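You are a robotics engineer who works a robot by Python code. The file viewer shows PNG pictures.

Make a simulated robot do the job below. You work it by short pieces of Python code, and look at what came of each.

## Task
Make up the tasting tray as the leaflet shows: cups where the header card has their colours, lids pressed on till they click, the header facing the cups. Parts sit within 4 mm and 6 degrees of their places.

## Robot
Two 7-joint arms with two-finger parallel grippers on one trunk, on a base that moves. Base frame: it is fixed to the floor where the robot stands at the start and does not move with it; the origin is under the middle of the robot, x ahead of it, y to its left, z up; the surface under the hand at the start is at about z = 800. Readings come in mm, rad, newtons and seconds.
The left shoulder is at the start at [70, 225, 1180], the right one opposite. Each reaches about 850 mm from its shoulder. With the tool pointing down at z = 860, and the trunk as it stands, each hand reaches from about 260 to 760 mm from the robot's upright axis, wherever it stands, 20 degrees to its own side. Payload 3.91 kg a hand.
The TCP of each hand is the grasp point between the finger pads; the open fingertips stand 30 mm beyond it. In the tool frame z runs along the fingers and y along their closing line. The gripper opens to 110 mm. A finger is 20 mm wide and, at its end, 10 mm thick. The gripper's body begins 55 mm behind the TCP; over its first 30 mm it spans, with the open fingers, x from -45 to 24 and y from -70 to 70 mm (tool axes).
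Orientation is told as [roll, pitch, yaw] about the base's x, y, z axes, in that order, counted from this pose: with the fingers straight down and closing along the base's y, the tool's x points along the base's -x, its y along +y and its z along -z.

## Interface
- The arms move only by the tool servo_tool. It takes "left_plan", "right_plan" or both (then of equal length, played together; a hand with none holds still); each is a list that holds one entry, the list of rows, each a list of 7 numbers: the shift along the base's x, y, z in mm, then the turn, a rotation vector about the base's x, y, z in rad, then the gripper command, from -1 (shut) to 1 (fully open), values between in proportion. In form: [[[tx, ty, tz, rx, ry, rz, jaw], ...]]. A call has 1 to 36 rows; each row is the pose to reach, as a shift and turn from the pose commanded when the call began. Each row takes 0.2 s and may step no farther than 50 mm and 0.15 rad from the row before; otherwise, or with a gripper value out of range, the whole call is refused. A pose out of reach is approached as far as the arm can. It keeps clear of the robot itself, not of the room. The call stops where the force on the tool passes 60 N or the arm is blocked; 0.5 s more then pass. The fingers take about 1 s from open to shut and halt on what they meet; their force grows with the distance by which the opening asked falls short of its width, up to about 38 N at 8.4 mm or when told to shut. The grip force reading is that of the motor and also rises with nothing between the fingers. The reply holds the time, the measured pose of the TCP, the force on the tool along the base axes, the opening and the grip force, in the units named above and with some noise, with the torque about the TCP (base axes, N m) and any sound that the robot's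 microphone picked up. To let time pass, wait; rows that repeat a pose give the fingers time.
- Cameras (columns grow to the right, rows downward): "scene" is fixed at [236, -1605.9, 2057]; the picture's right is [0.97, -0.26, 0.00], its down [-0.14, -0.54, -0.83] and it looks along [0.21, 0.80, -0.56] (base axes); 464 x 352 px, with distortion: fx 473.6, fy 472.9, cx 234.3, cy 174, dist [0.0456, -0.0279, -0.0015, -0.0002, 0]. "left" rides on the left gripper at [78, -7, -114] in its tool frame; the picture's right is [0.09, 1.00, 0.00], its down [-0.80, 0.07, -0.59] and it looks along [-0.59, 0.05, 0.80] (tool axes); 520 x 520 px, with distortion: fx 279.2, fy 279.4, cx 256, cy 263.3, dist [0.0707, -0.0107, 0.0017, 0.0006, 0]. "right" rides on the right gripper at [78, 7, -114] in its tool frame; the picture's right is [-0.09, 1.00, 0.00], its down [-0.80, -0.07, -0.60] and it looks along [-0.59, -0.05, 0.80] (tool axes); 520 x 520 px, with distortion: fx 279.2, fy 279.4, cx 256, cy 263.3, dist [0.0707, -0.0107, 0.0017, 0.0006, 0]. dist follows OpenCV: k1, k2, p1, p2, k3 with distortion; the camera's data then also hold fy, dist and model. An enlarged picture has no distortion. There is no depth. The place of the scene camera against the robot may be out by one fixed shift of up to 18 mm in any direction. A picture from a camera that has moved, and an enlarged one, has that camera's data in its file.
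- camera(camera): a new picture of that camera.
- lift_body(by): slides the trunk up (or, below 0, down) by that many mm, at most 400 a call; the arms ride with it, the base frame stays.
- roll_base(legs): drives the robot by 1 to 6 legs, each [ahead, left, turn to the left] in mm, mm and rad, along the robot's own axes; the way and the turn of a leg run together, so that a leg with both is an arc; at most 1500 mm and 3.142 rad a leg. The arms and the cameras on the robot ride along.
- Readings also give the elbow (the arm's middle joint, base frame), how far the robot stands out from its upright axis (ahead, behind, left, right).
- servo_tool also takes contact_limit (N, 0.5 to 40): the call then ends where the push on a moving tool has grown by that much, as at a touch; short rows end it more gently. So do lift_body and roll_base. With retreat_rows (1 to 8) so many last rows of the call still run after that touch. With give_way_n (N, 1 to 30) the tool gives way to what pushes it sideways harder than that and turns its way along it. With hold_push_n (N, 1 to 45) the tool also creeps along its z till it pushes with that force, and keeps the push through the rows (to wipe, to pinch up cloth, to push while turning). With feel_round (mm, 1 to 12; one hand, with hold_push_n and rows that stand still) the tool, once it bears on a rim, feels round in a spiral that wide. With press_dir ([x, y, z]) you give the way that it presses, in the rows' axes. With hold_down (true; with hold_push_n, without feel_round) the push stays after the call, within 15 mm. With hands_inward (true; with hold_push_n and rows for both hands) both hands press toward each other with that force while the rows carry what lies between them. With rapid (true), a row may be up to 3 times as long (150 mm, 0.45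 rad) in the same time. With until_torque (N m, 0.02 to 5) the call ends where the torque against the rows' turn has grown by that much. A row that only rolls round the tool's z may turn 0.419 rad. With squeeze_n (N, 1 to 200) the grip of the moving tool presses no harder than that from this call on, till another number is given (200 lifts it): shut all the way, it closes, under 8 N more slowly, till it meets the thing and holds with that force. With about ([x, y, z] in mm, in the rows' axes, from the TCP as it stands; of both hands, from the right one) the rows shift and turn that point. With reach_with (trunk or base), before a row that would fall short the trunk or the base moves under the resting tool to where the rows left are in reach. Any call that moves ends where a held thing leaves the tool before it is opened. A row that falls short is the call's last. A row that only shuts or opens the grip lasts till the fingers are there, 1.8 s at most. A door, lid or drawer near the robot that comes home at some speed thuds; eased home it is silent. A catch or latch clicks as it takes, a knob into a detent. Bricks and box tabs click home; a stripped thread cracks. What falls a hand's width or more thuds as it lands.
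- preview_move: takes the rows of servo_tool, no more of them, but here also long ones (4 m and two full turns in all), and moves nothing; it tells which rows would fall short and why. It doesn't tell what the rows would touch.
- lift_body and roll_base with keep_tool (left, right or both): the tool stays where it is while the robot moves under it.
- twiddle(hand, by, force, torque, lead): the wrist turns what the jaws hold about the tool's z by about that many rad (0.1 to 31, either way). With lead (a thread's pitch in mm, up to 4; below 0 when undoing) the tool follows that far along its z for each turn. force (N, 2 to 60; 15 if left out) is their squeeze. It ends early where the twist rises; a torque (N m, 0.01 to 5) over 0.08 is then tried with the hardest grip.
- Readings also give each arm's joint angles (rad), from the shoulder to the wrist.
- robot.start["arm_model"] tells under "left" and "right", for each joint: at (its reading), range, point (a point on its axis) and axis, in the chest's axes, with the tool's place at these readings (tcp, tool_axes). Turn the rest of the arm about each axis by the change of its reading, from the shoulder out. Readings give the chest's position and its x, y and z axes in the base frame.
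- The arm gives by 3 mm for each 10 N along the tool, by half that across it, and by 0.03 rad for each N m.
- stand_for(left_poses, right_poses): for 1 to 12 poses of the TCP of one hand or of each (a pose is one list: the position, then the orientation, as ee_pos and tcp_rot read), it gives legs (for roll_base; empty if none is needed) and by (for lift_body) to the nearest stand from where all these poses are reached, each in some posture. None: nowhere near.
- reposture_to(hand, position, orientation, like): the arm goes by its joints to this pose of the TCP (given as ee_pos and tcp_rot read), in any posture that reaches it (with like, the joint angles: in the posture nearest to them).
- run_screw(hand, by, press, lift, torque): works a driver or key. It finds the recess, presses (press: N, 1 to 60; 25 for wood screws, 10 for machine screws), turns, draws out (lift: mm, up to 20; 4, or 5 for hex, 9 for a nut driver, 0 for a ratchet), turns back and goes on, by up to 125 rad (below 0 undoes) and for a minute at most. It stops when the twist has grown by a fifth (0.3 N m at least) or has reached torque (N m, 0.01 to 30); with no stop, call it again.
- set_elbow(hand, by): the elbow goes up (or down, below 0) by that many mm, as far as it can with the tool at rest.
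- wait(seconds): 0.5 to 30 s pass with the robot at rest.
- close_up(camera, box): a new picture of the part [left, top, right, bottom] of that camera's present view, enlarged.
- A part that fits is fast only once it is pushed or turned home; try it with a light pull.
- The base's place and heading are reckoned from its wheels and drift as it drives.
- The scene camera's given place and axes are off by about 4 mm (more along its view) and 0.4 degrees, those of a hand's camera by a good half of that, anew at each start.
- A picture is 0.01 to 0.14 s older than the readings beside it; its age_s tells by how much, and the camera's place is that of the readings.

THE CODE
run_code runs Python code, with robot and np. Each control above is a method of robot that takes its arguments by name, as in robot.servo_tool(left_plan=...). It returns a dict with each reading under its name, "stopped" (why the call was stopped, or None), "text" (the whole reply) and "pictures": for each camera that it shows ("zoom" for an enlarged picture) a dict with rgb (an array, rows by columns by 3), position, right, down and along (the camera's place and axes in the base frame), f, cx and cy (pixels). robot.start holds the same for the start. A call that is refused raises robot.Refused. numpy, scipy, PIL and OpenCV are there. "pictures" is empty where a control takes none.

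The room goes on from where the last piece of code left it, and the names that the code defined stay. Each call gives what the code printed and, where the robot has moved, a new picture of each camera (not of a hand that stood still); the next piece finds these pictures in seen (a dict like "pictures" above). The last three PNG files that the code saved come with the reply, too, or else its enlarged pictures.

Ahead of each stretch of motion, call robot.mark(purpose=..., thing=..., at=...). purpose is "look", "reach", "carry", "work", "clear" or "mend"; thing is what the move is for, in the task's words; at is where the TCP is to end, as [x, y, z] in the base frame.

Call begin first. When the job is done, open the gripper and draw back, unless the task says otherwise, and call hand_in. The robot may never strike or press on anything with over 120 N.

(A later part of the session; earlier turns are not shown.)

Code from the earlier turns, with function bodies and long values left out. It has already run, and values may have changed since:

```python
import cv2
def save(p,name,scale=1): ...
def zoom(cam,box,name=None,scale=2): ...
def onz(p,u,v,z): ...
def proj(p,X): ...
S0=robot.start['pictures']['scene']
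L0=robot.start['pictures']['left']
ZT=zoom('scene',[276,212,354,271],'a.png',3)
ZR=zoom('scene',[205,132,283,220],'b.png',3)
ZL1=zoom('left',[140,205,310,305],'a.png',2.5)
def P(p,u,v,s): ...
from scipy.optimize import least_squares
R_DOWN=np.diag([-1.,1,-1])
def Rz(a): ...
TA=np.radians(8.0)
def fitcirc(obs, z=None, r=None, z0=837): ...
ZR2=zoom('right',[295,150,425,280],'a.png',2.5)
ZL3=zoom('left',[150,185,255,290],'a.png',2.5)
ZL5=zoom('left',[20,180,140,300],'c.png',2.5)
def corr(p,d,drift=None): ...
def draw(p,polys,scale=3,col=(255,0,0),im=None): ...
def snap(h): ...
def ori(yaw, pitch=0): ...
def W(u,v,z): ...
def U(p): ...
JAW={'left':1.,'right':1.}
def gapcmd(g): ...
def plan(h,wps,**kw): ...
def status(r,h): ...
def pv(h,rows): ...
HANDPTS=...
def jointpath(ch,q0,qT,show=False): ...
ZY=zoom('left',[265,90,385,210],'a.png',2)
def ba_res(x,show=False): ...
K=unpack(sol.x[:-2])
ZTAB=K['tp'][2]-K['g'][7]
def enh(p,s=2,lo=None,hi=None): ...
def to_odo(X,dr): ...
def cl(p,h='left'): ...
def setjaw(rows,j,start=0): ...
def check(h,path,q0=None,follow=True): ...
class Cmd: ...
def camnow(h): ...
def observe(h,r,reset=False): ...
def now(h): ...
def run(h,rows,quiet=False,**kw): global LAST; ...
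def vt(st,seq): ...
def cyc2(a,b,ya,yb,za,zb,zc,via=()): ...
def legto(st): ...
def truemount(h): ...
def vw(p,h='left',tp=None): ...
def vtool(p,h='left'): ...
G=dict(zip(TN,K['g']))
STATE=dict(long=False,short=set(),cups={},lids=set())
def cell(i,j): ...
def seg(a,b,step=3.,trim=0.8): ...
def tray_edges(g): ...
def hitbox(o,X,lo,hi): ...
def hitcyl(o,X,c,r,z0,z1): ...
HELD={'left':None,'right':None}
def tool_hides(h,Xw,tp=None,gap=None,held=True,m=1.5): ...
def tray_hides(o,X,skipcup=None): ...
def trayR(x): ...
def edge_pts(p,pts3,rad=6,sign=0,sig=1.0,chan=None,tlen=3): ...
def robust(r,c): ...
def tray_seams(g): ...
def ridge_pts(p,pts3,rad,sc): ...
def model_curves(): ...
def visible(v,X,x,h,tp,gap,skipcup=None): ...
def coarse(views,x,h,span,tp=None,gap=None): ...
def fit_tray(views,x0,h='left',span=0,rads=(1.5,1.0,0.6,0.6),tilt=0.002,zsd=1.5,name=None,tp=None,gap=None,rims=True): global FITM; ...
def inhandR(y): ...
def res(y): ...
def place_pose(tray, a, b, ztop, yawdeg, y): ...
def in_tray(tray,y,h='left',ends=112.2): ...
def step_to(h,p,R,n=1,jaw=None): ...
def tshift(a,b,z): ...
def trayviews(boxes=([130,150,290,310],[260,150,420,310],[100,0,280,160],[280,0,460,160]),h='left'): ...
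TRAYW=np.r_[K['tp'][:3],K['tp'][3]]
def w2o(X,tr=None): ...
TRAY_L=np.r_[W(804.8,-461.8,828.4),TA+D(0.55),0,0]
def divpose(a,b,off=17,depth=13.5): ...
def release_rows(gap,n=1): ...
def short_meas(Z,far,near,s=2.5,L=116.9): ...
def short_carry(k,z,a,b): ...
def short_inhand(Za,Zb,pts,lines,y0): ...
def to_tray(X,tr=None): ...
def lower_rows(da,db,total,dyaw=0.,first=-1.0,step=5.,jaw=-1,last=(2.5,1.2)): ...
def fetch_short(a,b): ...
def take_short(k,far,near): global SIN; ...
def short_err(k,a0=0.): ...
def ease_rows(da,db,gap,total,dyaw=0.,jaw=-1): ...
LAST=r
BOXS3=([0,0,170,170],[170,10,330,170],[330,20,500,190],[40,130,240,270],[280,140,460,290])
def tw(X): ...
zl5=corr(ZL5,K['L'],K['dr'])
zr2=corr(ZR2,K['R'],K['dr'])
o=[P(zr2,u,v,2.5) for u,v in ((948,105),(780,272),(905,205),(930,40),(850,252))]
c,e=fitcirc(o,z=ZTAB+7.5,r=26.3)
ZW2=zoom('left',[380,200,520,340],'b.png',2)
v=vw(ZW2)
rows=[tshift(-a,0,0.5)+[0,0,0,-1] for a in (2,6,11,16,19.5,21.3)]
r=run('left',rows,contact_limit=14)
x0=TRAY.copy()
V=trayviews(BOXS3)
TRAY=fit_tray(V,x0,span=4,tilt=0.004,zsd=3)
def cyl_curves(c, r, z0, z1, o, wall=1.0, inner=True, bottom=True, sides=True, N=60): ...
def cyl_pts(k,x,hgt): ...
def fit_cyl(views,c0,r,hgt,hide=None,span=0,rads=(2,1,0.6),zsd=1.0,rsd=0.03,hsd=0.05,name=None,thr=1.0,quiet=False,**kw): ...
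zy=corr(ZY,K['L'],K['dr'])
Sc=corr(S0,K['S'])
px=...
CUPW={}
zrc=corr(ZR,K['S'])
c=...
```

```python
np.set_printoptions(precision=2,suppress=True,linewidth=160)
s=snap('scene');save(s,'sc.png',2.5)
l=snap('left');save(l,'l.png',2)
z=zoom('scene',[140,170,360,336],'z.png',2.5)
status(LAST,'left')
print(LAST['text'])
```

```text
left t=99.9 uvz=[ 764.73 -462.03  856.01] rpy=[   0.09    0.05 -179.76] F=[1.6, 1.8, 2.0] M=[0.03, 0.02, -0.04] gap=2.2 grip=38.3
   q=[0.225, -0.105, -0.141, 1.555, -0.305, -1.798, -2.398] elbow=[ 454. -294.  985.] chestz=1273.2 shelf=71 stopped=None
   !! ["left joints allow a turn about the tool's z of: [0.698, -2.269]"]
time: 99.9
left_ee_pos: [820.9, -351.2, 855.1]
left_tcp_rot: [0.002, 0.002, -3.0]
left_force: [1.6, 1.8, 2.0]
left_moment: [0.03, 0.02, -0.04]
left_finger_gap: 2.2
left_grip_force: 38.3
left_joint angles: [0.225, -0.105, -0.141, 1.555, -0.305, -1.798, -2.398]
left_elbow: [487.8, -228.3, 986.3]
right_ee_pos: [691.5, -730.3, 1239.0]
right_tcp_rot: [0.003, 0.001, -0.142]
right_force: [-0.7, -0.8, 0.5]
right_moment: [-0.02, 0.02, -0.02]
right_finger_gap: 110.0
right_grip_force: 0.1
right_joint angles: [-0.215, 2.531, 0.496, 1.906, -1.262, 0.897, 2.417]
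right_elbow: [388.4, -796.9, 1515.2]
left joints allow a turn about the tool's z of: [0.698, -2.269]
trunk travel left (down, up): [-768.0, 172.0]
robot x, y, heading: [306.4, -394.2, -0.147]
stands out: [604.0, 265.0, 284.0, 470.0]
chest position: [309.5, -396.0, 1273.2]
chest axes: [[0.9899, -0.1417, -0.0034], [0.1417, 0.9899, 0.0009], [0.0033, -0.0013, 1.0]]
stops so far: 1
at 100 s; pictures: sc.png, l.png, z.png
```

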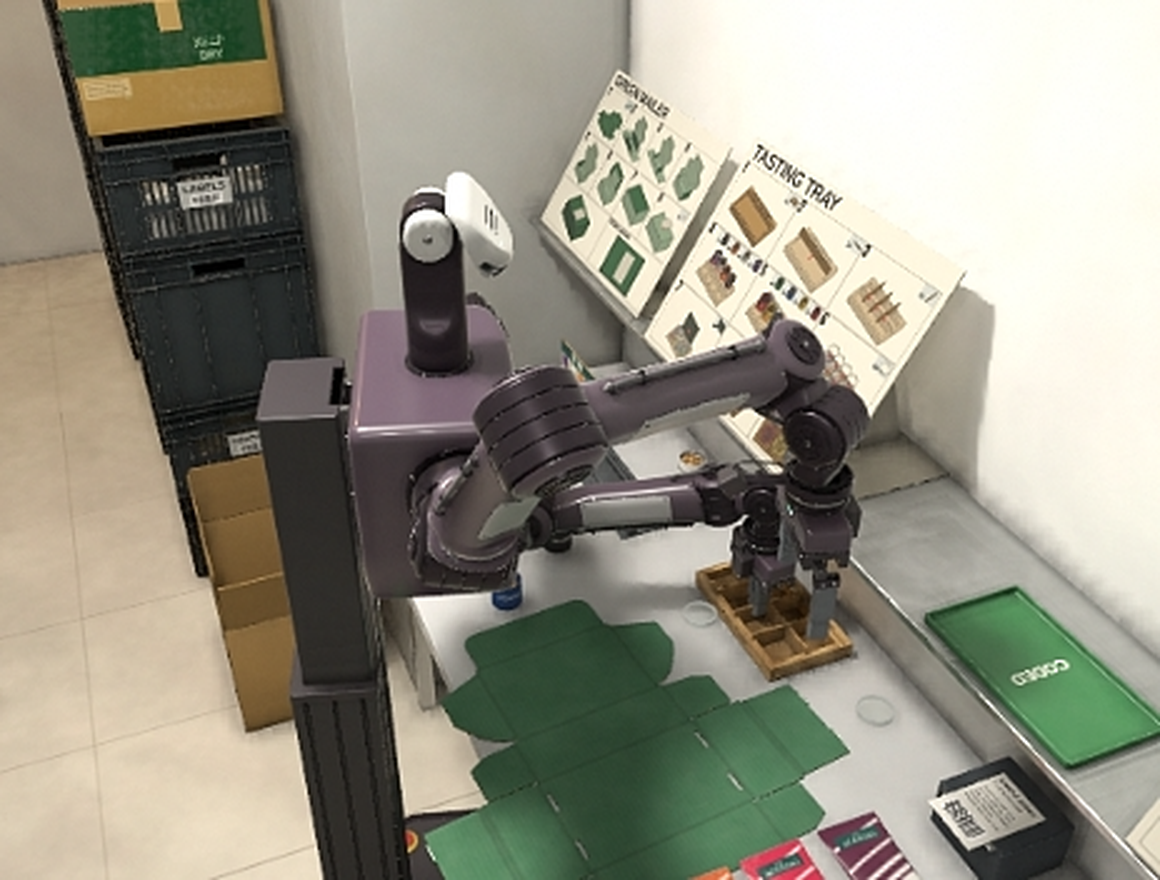

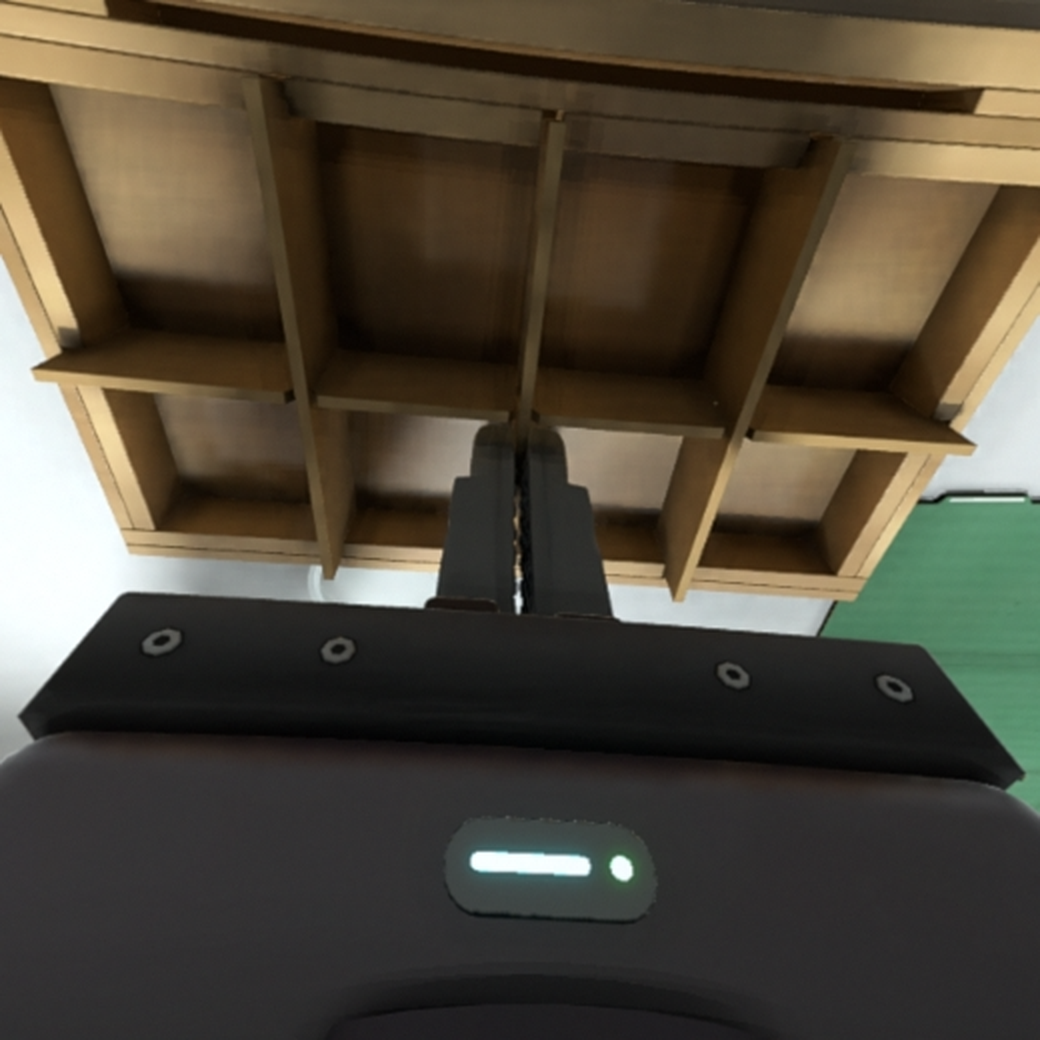

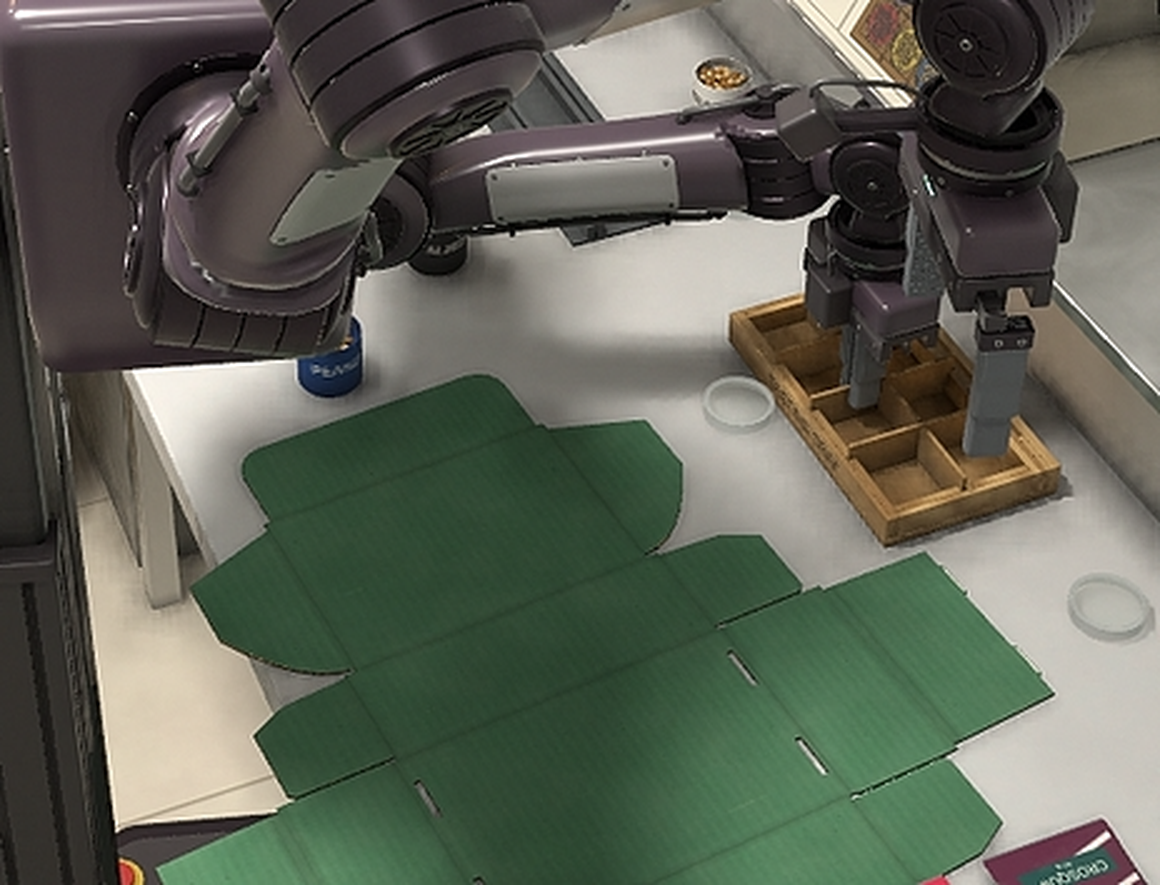

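```python
G['rc']=24.15;G['hc']=43.7
CUP={k:w2o(v,TRAY_L) for k,v in CUPW.items()}
for k,v in CUP.items(): print(k,U(v))
c=U(CUP['purple']);u0,v0,z0=U(now('left')[0])
def wp(u,v,z,yaw,gap=None): return (W(u,v,z),ori(yaw),None if gap is None else gapcmd(gap))
JAWs=JAW['left'];JAW['left']=gapcmd(18)
rows,path=plan('left',[(W(u0,v0,z0+24),now('left')[1],gapcmd(18)),wp(u0-25,v0+12,893,-172,30),wp(665,-320,895,-130,66),wp(665,-170,895,-95),wp(700,-30,895,-62),wp(c[0]-20,c[1]-16,893,-50),wp(c[0],c[1],886,-50)],blend=20)
JAW['left']=JAWs
check('left',path);pv('left',rows)
for (p,R,j) in path: print(U(p).round(1),round(np.degrees(np.arctan2(*( (Rz(-TA)@R@R_DOWN.T)[[1,0],0])))),round((j+1)*55))
```

```text
red [419.57  84.67 846.11]
orange [494.37 193.18 846.1 ]
green [599.71 161.38 846.12]
yellow [590.16   6.01 846.12]
black [ 549.26 -169.06  846.13]
blue [ 426.3  -269.92  846.12]
purple [832.62  96.43 846.12]
white [843.03 -83.52 846.13]
sim ok True J6 -1.95 -1.69 J5 -0.3 0.31 shelf 32 end q [ 0.47  0.52  0.73  1.    0.28 -1.69 -1.73]
23 rows: every row is in reach
[ 764.7 -462.   866. ] -180 18
[ 757.5 -458.5  882.5] -178 21
[ 737.6 -444.9  892.5] -171 31
[ 723.4 -421.6  893.4] -163 38
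[ 709.7 -397.7  893.8] -155 44
[ 695.9 -373.8  894.2] -147 51
[ 682.2 -350.   894.5] -140 58
[ 668.9 -325.8  894.9] -132 64
[ 665.  -295.4  895. ] -124 66
[ 665.  -262.3  895. ] -117 66
[ 665.  -229.3  895. ] -109 66
[ 665.  -196.2  895. ] -101 66
[ 667.  -163.2  895. ] -93 66
[ 674.9 -130.5  895. ] -86 66
[683.1 -97.8 895. ] -78 66
[691.2 -65.1 895. ] -70 66
[701.6 -32.5 894.9] -63 66
[729.7  -0.9 894.5] -59 66
[761.8  30.6 893.9] -55 66
[793.8  62.  893.3] -52 66
[815.8  82.5 891. ] -50 66
[826.6  91.6 888.1] -50 66
[832.6  96.4 886. ] -50 66
at 100 s; pictures: scene
```

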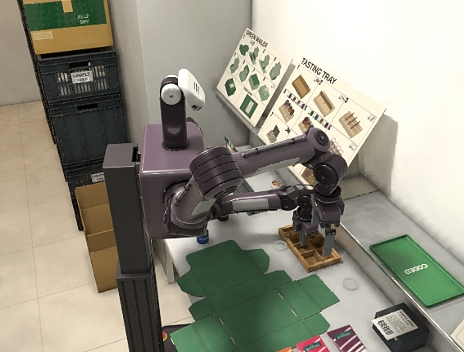

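```python
robot.mark(purpose='clear',thing='short divider',at=[float(x) for x in W(u0,v0,z0+24)])
run('left',release_rows(18),quiet=True);HELD['left']=None
rows,path=plan('left',[(W(u0,v0,z0+24),now('left')[1],gapcmd(18)),wp(u0-25,v0+12,893,-172,30),wp(665,-320,895,-130,66),wp(665,-170,895,-95),wp(700,-30,895,-62),wp(c[0]-20,c[1]-16,893,-50),wp(c[0],c[1],886,-50)],blend=20)
robot.mark(purpose='reach',thing='purple cup',at=[float(x) for x in W(c[0],c[1],866.5)])
r=run('left',rows)
z=zoom('left',[160,130,360,330],'z.png',2)
```

```text
left t=106.3 uvz=[833.02  96.27 885.77] rpy=[ -0.04  -0.01 -50.  ] F=[0.7, -0.9, 0.6] M=[-0.03, 0.01, -0.02] gap=66.1 grip=0.0
   q=[0.461, 0.518, 0.737, 1.018, 0.251, -1.698, -1.714] elbow=[ 545. -117. 1051.] chestz=1272.5 shelf=35 stopped=None
   !! ["left joints allow a turn about the tool's z of: [2.793, -6.109]"]
at 106 s; pictures: scene, left, z.png
```

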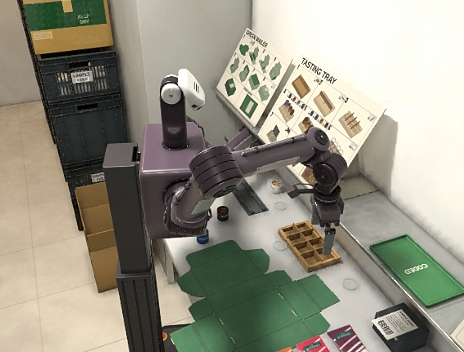

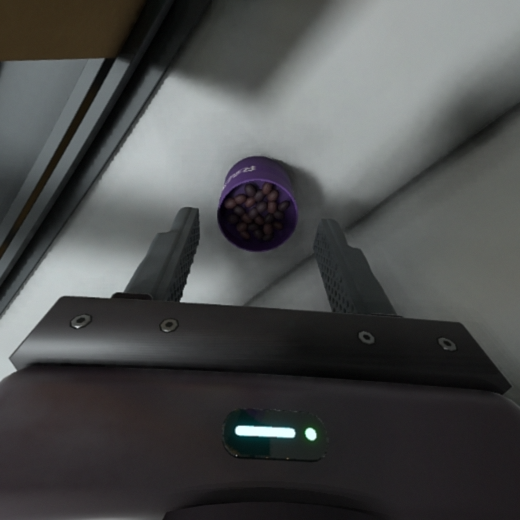

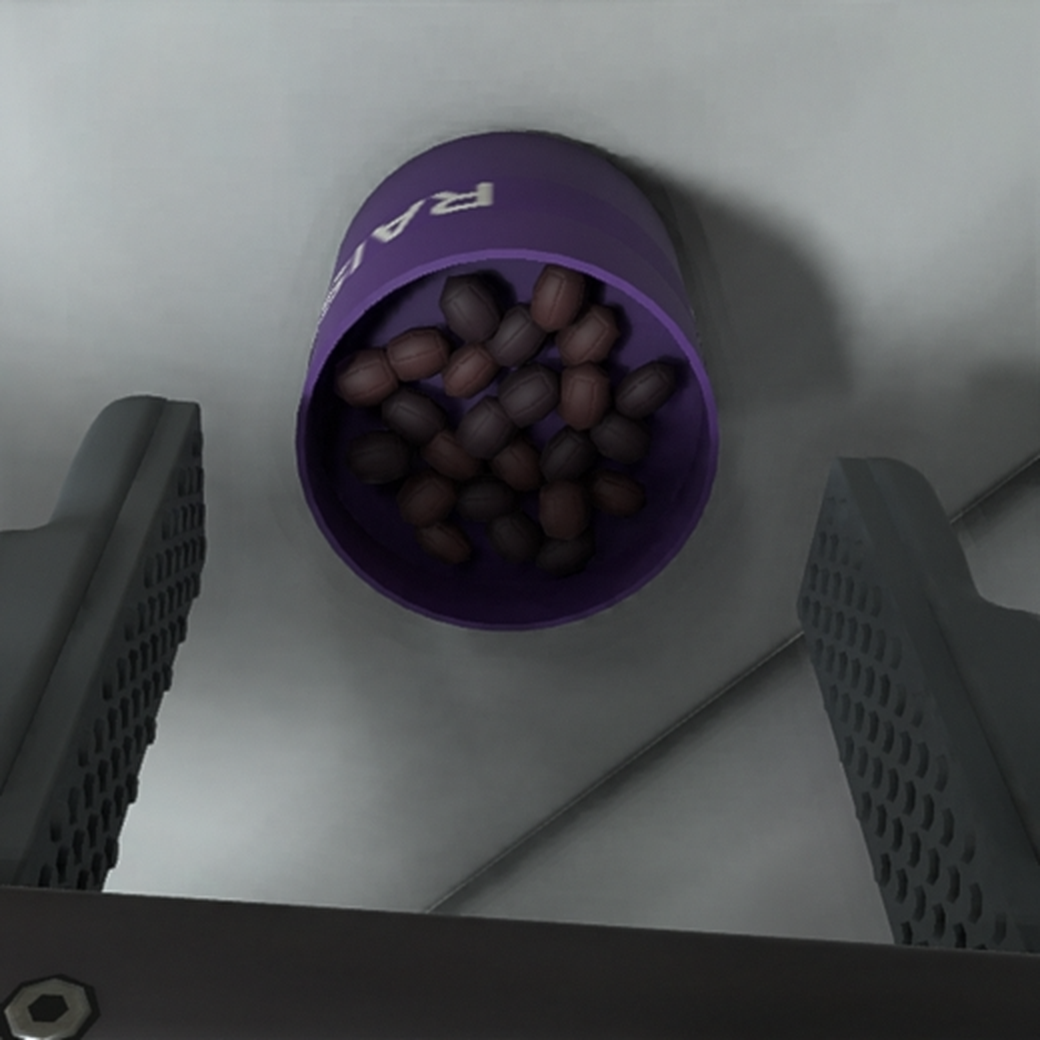

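```python
def cup_meas(c0,box=[200,140,320,260],span=6,name='f.png',zsd=1.0,rsd=0.1,hsd=0.3):
    v=vw(zoom('left',box))
    x=fit_cyl([v],c0,G['rc'],G['hc'],hide=lambda v,X:tool_hides('left',X),span=span,zsd=zsd,rsd=rsd,hsd=hsd,name=name)
    t,R=now('left');print('in tool',(x[:3]-t)@R)
    return x
x=cup_meas(CUP['purple'])
x=cup_meas(CUP['purple'],zsd=5,rsd=0.02,hsd=2)
```

```text
cyl [831.53  96.88 846.31] r 24.19 h 43.57 n 87 inl 0.93 med 0.03
in tool [ 1.43 -0.72 39.46]
cyl [831.38  97.02 846.67] r 24.15 h 42.99 n 86 inl 0.94 med 0.02
in tool [ 1.63 -0.75 39.11]
at 106 s; pictures: f.png
```

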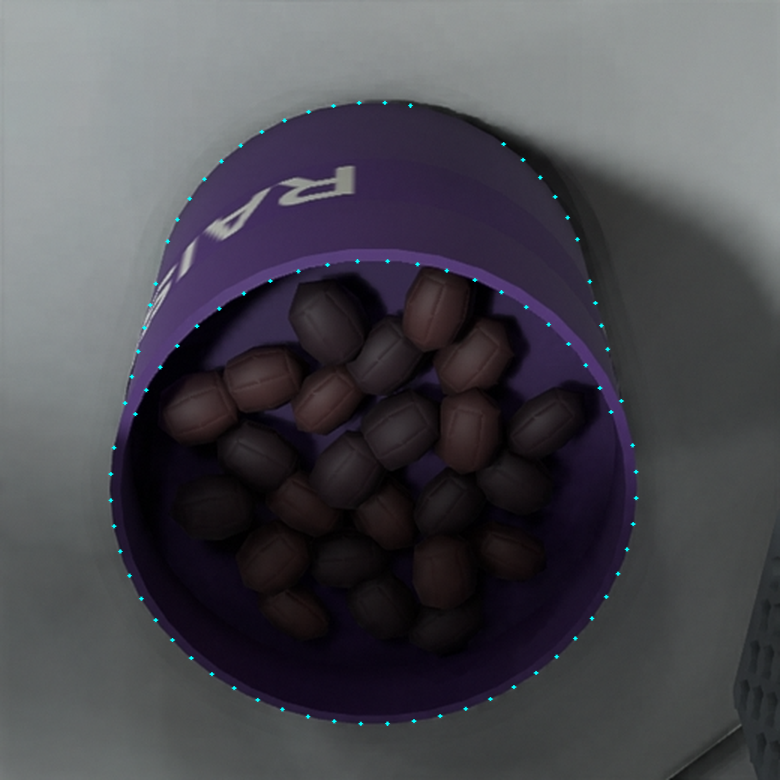

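```python
def take_rows(top,depth,pre,n=3):
    t,R=now('left');d=top-(t+R@np.array([0,0,30-depth]))
    fr={3:(0.4,0.8,1.0),2:(0.6,1.0),4:(0.3,0.62,0.87,1.0)}[n]
    rows=[[float(d[0]),float(d[1]),float(d[2]*f),0,0,0,JAW['left'] if i<n-1 else gapcmd(pre)] for i,f in enumerate(fr)]
    rows.append(rows[-1][:6]+[-1]);return rows
rows=take_rows(x[:3]-[0,0,0.2],9.6,57);print(np.array(rows))
r=run('left',rows,squeeze_n=20)
t,R=now('left')
xi=cup_meas(t+R@np.array([0,0,20.4]),box=[190,150,330,290],span=3,zsd=3,rsd=0.02,hsd=1)
```

```text
[[ -1.72   0.53  -7.56   0.     0.     0.     0.2 ]
 [ -1.72   0.53 -15.13   0.     0.     0.     0.2 ]
 [ -1.72   0.53 -18.91   0.     0.     0.     0.04]
 [ -1.72   0.53 -18.91   0.     0.     0.    -1.  ]]
left t=108.3 uvz=[831.48  97.26 866.77] rpy=[ -0.04  -0.02 -49.99] F=[0.6, 0.6, 0.1] M=[0.01, 0.0, 0.01] gap=46.9 grip=17.3
   q=[0.456, 0.508, 0.756, 0.983, 0.243, -1.651, -1.714] elbow=[ 545. -119. 1048.] chestz=1272.5 shelf=51 stopped=None
   !! ["left joints allow a turn about the tool's z of: [2.793, -6.283]"]
cyl [831.7   96.84 846.4 ] r 24.15 h 42.70 n 66 inl 0.95 med 0.04
in tool [-0.45 -0.08 20.36]
at 108 s; pictures: scene, left, f.png
```

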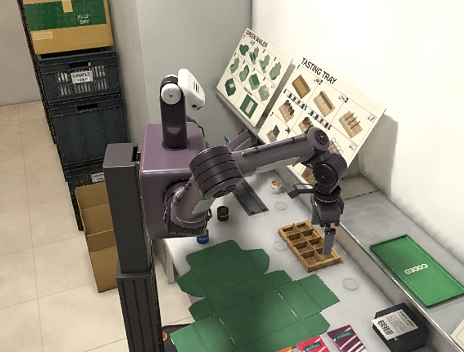

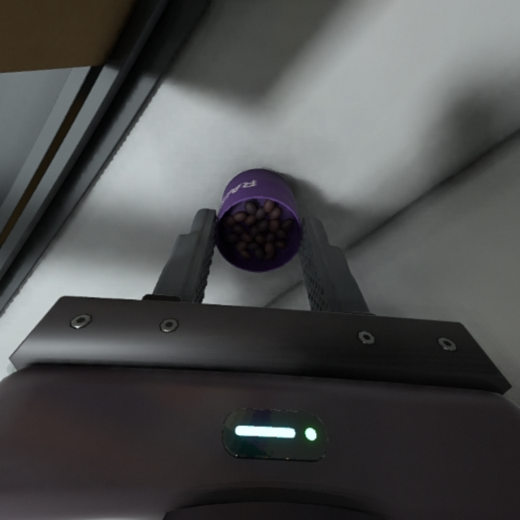

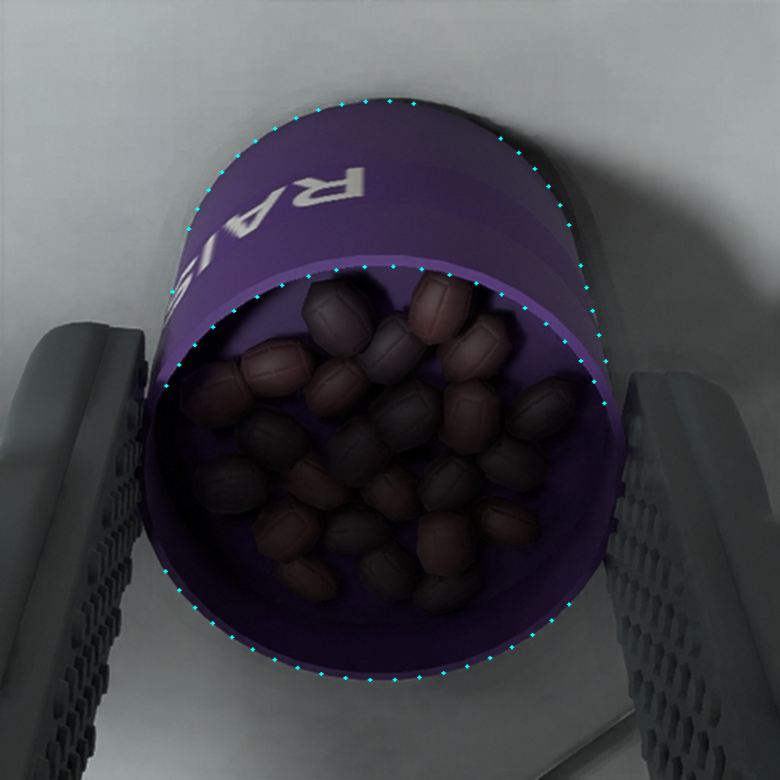

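```python
print(HANDPTS)
def cellw(i,j,z=0): return TRAY[:3]+trayR(TRAY)@(cell(i,j)+[0,0,z])
def hold_cup(xi):
    t,R=now('left');c=(xi[:3]-t)@R;HELD['left']=('cyl',c,G['rc'],c[2],c[2]+43.2);return c
CIN=hold_cup(xi);G['hc']=43.2
def tray_pose(i,j,yaw,zbot,cin,hgt,da=0,db=0):
    # TCP pose that puts the held cylinder's axis on cell (i,j), its bottom at zbot in the tray frame
    R=ori(yaw+np.degrees(TRAY[3]-TA));X=TRAY[:3]+trayR(TRAY)@(cell(i,j)+[da,db,zbot])
    return X-R@(cin+[0,0,hgt]),R
ph,Rh=tray_pose(0,0,-112,18,CIN,43.2);print(U(ph))
u0,v0,z0=U(now('left')[0]);uh,vh,zh=U(ph)
rows,path=plan('left',[(W(u0,v0,z0+18),now('left')[1]),wp(u0-30,v0-28,897,-52),wp(700,-30,902,-62),wp(672,-170,908,-82),wp(680,-310,zh+1,-100),wp(740,vh+8,zh+1,-110),(ph,Rh)],blend=25)
check('left',path);pv('left',rows)
for (p,R,j) in path: print(U(p).round(1),round(np.degrees(np.arctan2(*( (Rz(-TA)@R@R_DOWN.T)[[1,0],0])))),round((j+1)*55))
```

```text
[[ -10  -65   30]
 [ -10   65   30]
 [  10  -65   30]
 [  10   65   30]
 [ -45  -70  -55]
 [ -45   70  -55]
 [  24  -70  -55]
 [  24   70  -55]
 [ 100   -7 -110]
 [  78   -7  -97]]
[ 810.55 -380.19  909.71]
sim ok False J6 -1.99 -1.68 J5 -0.04 0.28 shelf 17 end q [ 0.32 -0.02 -0.03  1.61 -0.04 -1.93 -1.59]
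18 rows: every row is in reach
[831.3  97.1 876.5] -50 0
[818.4  85.1 889.2] -51 0
[789.7  57.7 897.3] -53 0
[757.8  26.6 899.2] -56 0
[726.   -4.6 900.7] -59 0
[700.2 -39.1 902.4] -63 0
[689.6 -81.8 904.2] -69 0
[ 680.9 -125.5  906.1] -76 0
[ 673.8 -169.3  907.8] -82 0
[ 674.5 -213.7  908.8] -88 0
[ 677.  -258.2  909.7] -93 0
[ 682.  -301.6  910.5] -99 0
[ 705.9 -336.8  910.7] -104 0
[ 738.3 -365.9  910.6] -109 0
[ 773.  -375.9  910.2] -111 0
[ 794.8 -378.4  909.9] -111 0
[ 802.7 -379.3  909.8] -111 0
[ 810.6 -380.2  909.7] -111 0
at 108 s; pictures: scene
```

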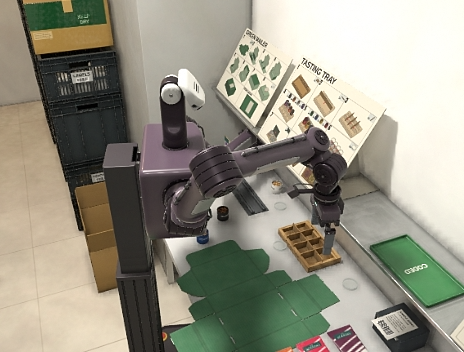

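```python
rows,path=plan('left',[(W(u0,v0,z0+16),now('left')[1]),wp(u0-30,v0-28,892,-52),wp(700,-30,893,-62),wp(672,-170,895,-82),wp(668,-290,901,-98),wp(695,-362,zh,-106),wp(750,vh+3,zh,-110),(ph,Rh)],blend=25)
check('left',path);ok=pv('left',rows)
if ok:
    robot.mark(purpose='carry',thing='purple cup',at=[float(x) for x in tray_pose(0,0,-112,-20,CIN,43.2)[0]])
    r=run('left',rows)
    save(snap('left'),'l.png',2)
```

```text
sim ok True J6 -1.98 -1.68 J5 0.02 0.28 shelf 18 end q [ 0.32 -0.01 -0.05  1.61  0.02 -1.93 -1.63]
18 rows: every row is in reach
left t=113.0 uvz=[ 810.7  -380.12  909.77] rpy=[   0.      0.   -111.42] F=[-0.2, 0.1, -0.2] M=[0.0, -0.01, -0.02] gap=46.9 grip=16.9
   q=[0.302, -0.002, -0.056, 1.632, 0.047, -1.929, -1.653] elbow=[ 485. -268.  991.] chestz=1273.9 shelf=18 stopped=None
   !! ["left joints allow a turn about the tool's z of: [1.745, -1.047]"]
at 113 s; pictures: scene, left, l.png
```

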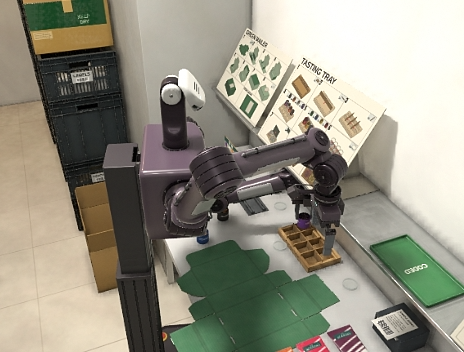

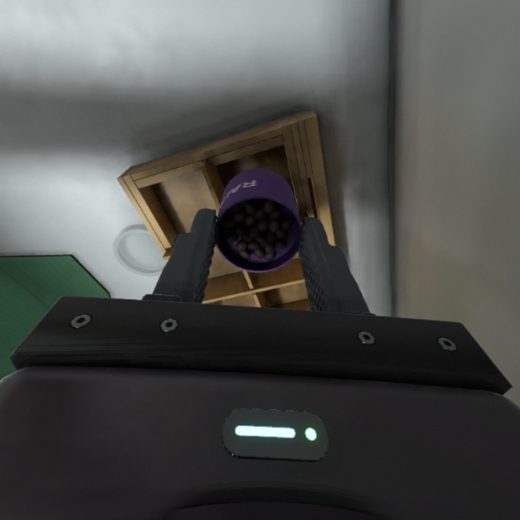

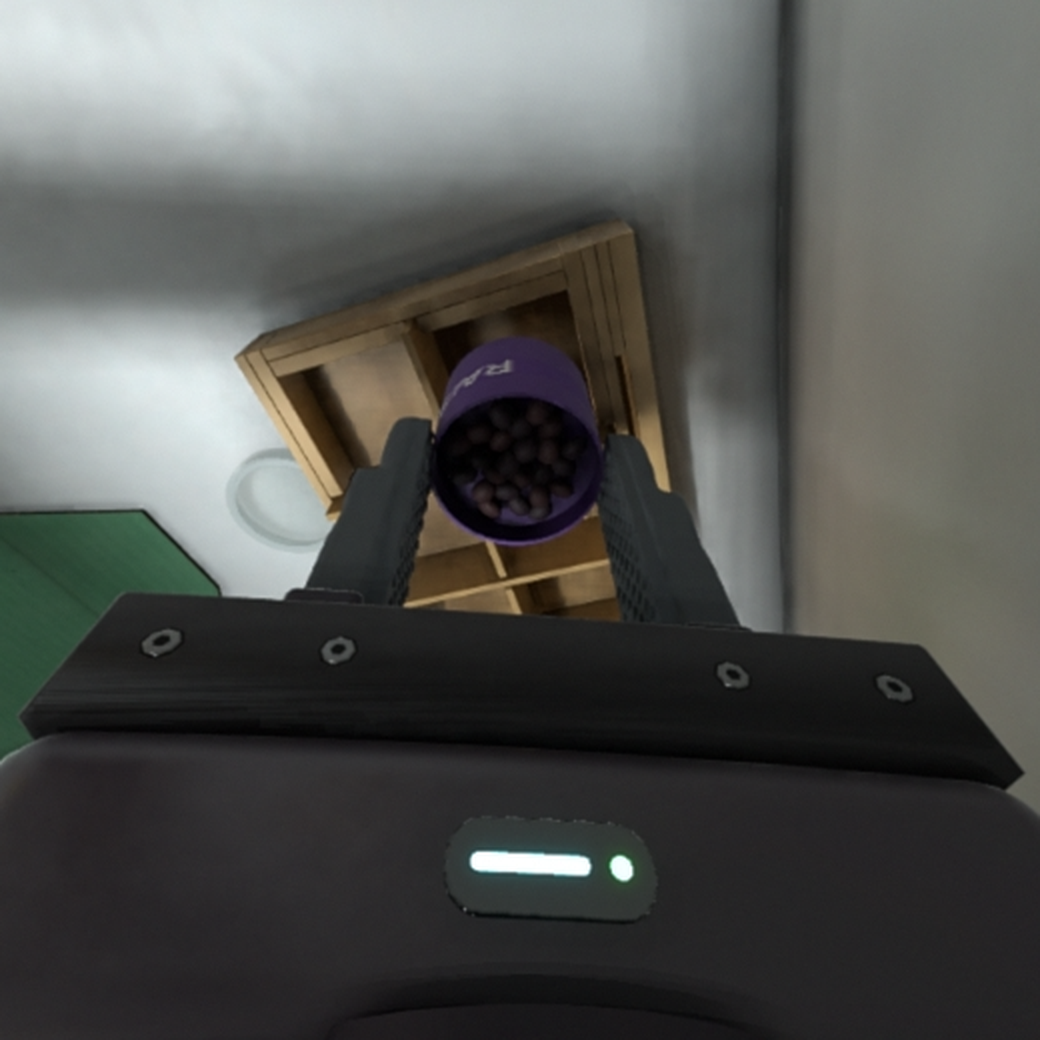

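```python
V=trayviews(([110,100,250,240],[220,95,360,235],[190,200,330,340]))
tr=fit_tray(V,TRAY,span=4,tilt=0.004,zsd=3,name='t.png')
print('prev',U(TRAY[:3]))
t,R=now('left')
xi=cup_meas(t+R@CIN,box=[190,150,330,290],span=2,zsd=3,rsd=0.02,hsd=1)
print('cup top in tray',to_tray(xi[:3],tr),'cell',cell(0,0))
print({k:round(float(G[k]),2) for k in G})
```

```text
coarse [-0.5  1.   0. ] 813.0 407.0
tray [ 783.52 -460.63  828.37] yaw 0.43 tilt [-0.01 -0.06] n 193 inl 0.97 med 0.09 sd [0.12 0.07 0.37] 0.08
prev [ 784.14 -461.72  828.12]
cyl [ 794.68 -369.12  889.15] r 24.15 h 43.14 n 16 inl 0.69 med 0.17
in tool [  4.39 -18.93  20.62]
cup top in tray [11.91 91.4  60.81] cell [26.96 80.89  0.  ]
{'A': 53.52, 'B': 107.49, 't1': 5.75, 't2': 4.31, 'w': 4.23, 'p': 53.92, 'Ab': 75.73, 'H': 26.27, 'Hf': 20.0, 'w2': 4.08, 'hb': 80.97, 'hd': 31.8, 'td': 3.0, 'rc': 24.15, 'hc': 43.2, 'rl': 26.3, 'hl': 7.5}
at 113 s; pictures: t.png, f.png
```

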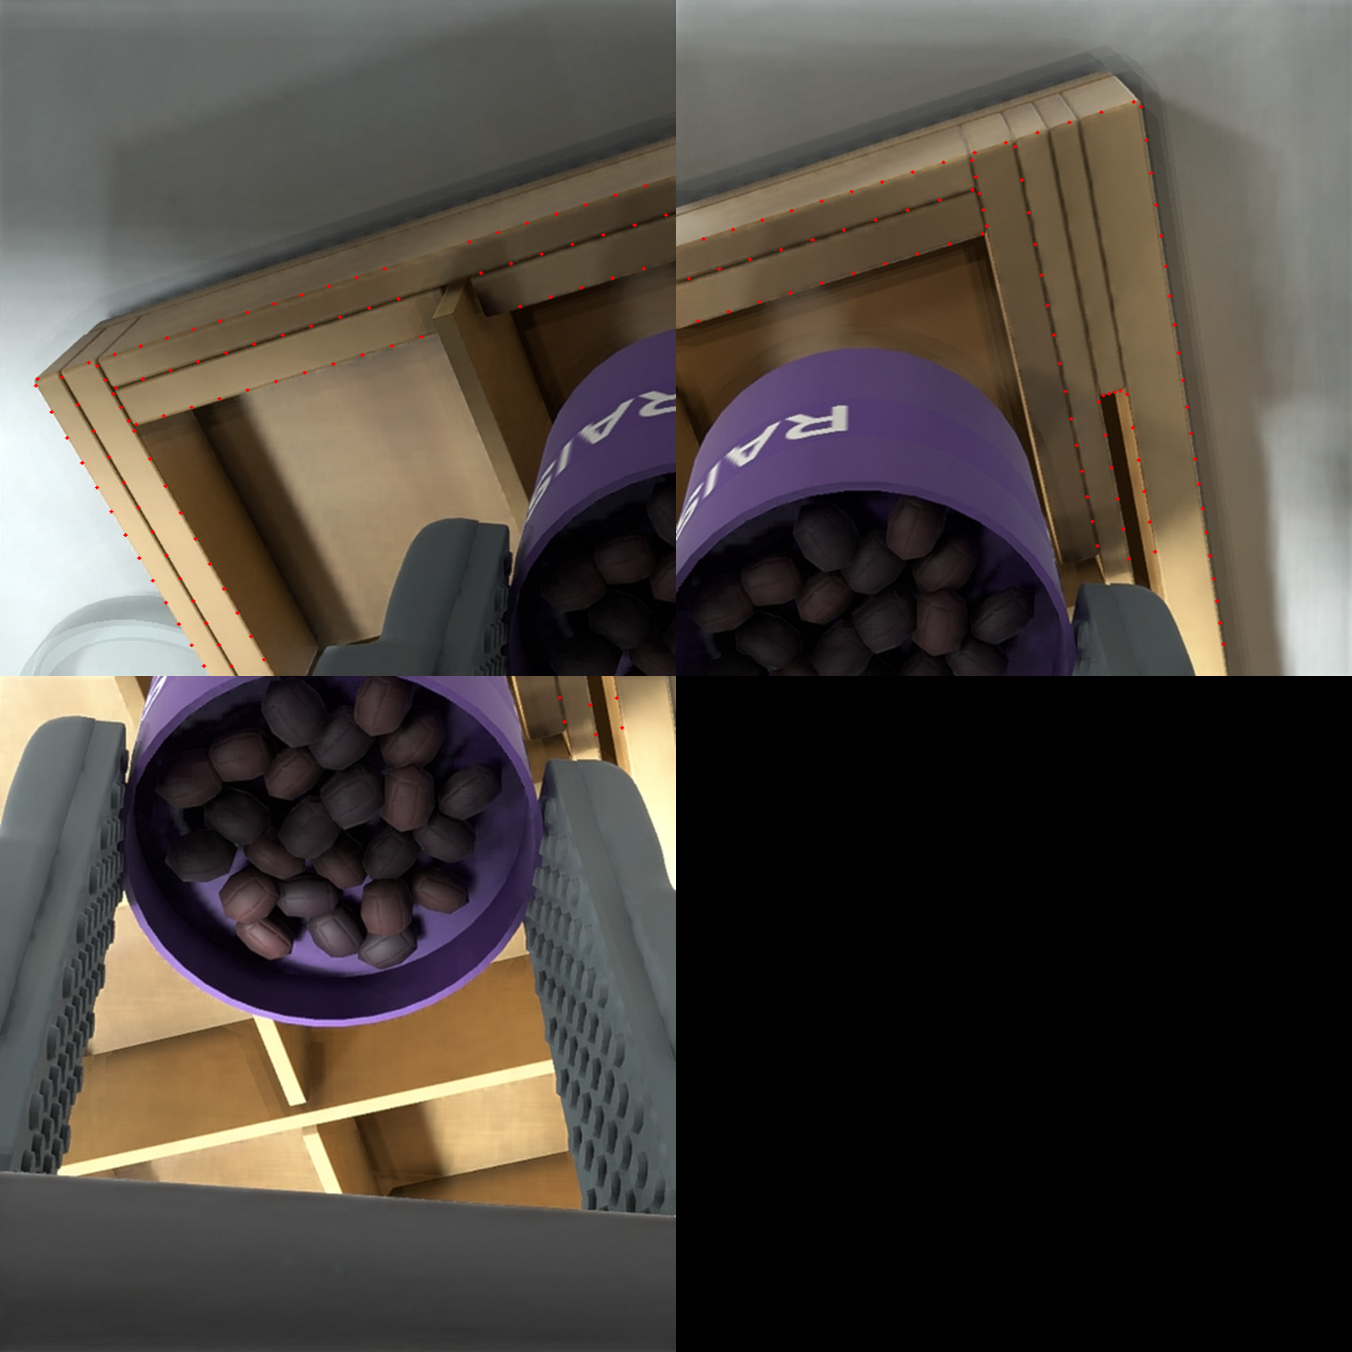

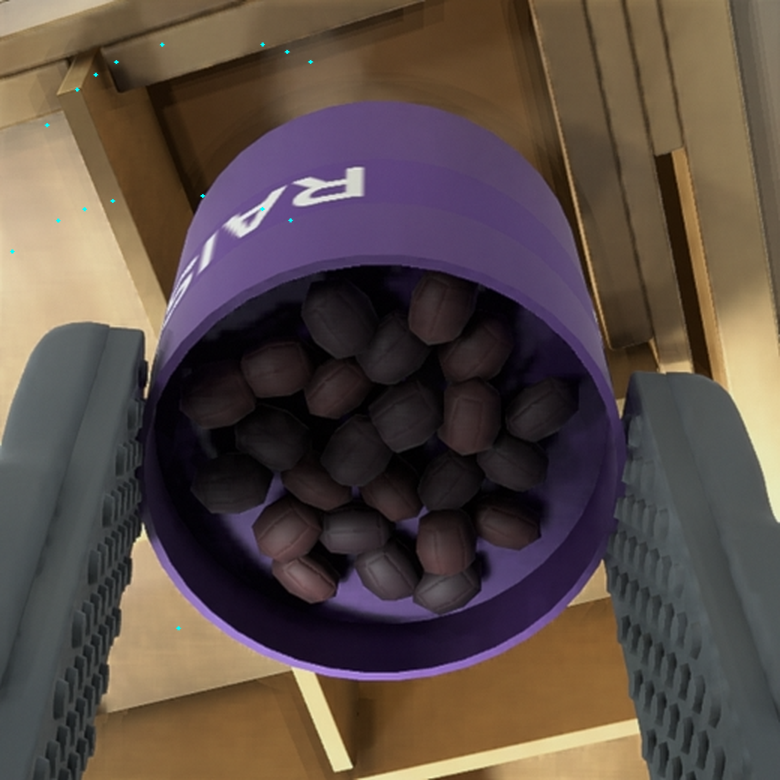

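```python
def cup_meas(c0,box=[200,140,320,260],span=6,name='f.png',zsd=1.0,rsd=0.1,hsd=0.3):
    v=vw(zoom('left',box))
    x=fit_cyl([v],c0,G['rc'],G['hc'],hide=lambda v,X:tool_hides('left',X,held=False),span=span,zsd=zsd,rsd=rsd,hsd=hsd,name=name)
    t,R=now('left');print('in tool',(x[:3]-t)@R)
    return x
xi=cup_meas(t+R@CIN,box=[190,150,330,290],span=2,zsd=3,rsd=0.02,hsd=1,name=None)
def cellc(i,j): return np.array([27.5*(1 if i==0 else -1),(81.45,26.96,-26.96,-81.45)[j],0])
print('cup top in tray',to_tray(xi[:3],tr),'cell',cellc(0,0))
```

```text
cyl [ 810.31 -381.27  887.02] r 24.15 h 43.03 n 69 inl 0.97 med 0.08
in tool [-1.22  0.06 22.75]
cup top in tray [27.45 79.13 58.66] cell [27.5  81.45  0.  ]
at 113 s; pictures: 1001_zoom.png
```

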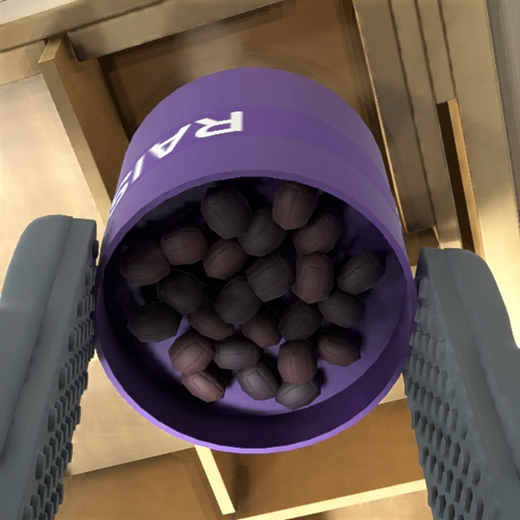

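```python
xi=cup_meas(t+R@CIN,box=[190,150,330,290],span=1,zsd=0.1,rsd=0.5,hsd=1,name='f.png')
print('cup top in tray',to_tray(xi[:3],tr),'cell',cellc(0,0), 'from pick',to_tray(t+R@CIN,tr))
```

```text
cyl [ 810.7  -379.89  889.4 ] r 23.73 h 42.32 n 72 inl 0.96 med 0.10
in tool [ 0.21 -0.08 20.37]
cup top in tray [27.85 80.5  61.03] cell [27.5  81.45  0.  ] from pick [27.6  79.89 61.04]
at 113 s; pictures: f.png
```

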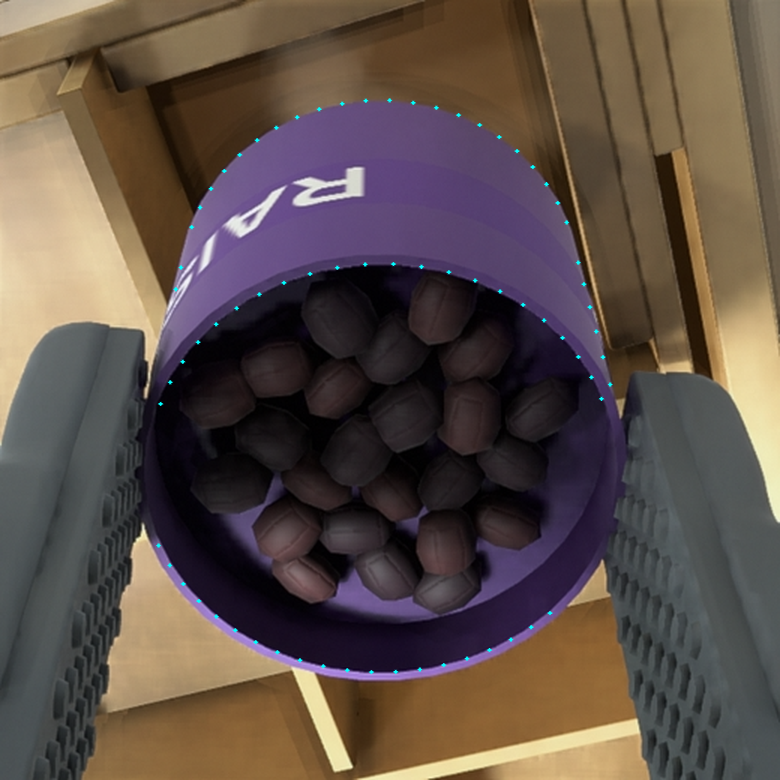

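```python
e=cellc(0,0)-to_tray(t+R@CIN,tr)
rows=lower_rows(e[0],e[1]-0.2,38.0,first=-1.5);print(np.array(rows)[:,:3].T)
r=run('left',rows,contact_limit=3)
V=trayviews(([60,60,230,230],[220,60,390,230]))
tr2=fit_tray(V,tr,span=0,tilt=0.004,zsd=3,name='t.png')
t,R=now('left');print('cup top in tray',to_tray(t+R@CIN,tr2))
```

```text
[[ -0.3   -0.3   -0.3   -0.3   -0.3   -0.3   -0.3   -0.3   -0.3   -0.3 ]
 [  1.33   1.33   1.33   1.33   1.33   1.33   1.33   1.33   1.33   1.33]
 [ -1.5   -6.19 -10.87 -15.56 -20.24 -24.93 -29.61 -34.3  -36.8  -38.  ]]
left t=115.4 uvz=[ 810.83 -378.76  875.19] rpy=[   0.03    0.   -111.39] F=[0.0, 0.3, -0.3] M=[-0.02, 0.03, 0.03] gap=46.9 grip=17.0
   q=[0.271, -0.003, -0.049, 1.571, 0.038, -1.838, -1.653] elbow=[ 476. -266.  988.] chestz=1273.9 shelf=53 stopped=stopped in row 10 (left hand): the force on the tool changed by as much as was asked; the commanded pose now lies on the row's line, as far along as the tool got
   !! ["left joints allow a turn about the tool's z of: [1.92, -1.222]", "stopped in row 10 (left hand): the force on the tool changed by as much as was asked; the commanded pose now lies on the row's line, as far along as the tool got"]
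tray [ 783.55 -461.23  828.7 ] yaw 0.51 tilt [-0.01 -0.06] n 142 inl 0.92 med 0.09 sd [0.15 0.09 0.43] 0.10
cup top in tray [27.81 81.82 26.13]
at 115 s; pictures: scene, left, t.png
```

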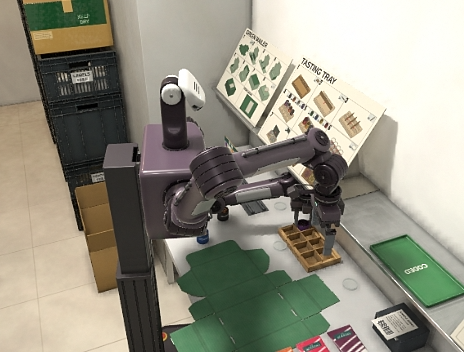

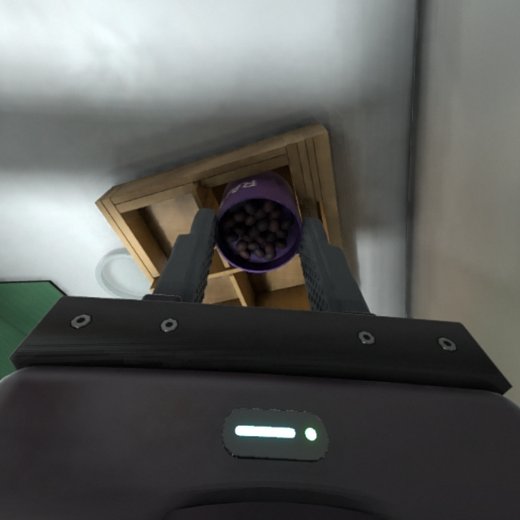

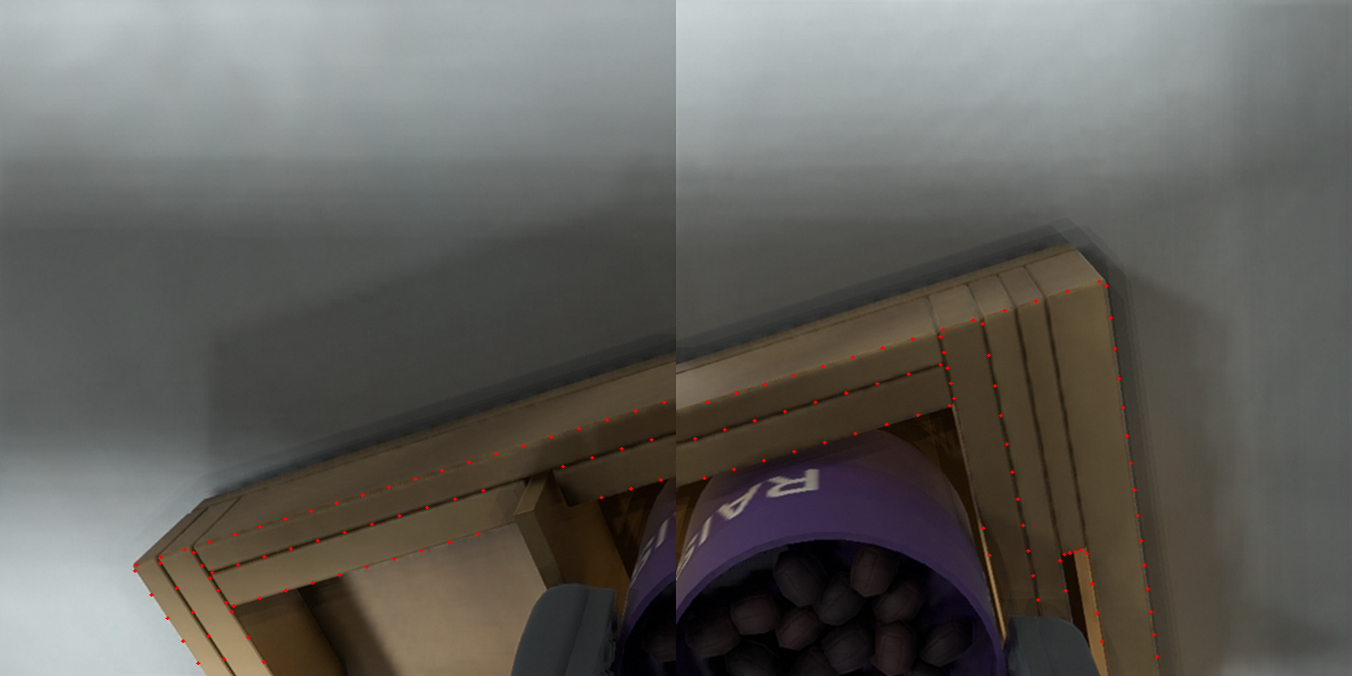

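```python
rows=[[0,0,-z_,0,0,0,-1] for z_ in (0.8,1.6,2.4,2.4,2.4)]
r=run('left',rows,contact_limit=4)
t,R=now('left');print('cup top in tray',to_tray(t+R@CIN,tr2), 'measured',U(np.array(r['left_ee_pos'])))
```

```text
left t=116.8 uvz=[ 812.17 -377.6   874.83] rpy=[   0.06   -0.02 -111.41] F=[0.5, -0.1, -0.6] M=[-0.01, 0.01, 0.02] gap=46.9 grip=17.4
   q=[0.272, -0.003, -0.045, 1.571, 0.037, -1.838, -1.653] elbow=[ 477. -266.  987.] chestz=1273.9 shelf=53 stopped=stopped in row 4 (left hand): the force on the tool changed by as much as was asked; the commanded pose now lies on the row's line, as far along as the tool got
   !! ["left joints allow a turn about the tool's z of: [1.92, -1.222]", "stopped in row 4 (left hand): the force on the tool changed by as much as was asked; the commanded pose now lies on the row's line, as far along as the tool got"]
cup top in tray [29.17 82.96 25.76] measured [ 811.16 -377.47  874.6 ]
at 117 s; pictures: scene
```

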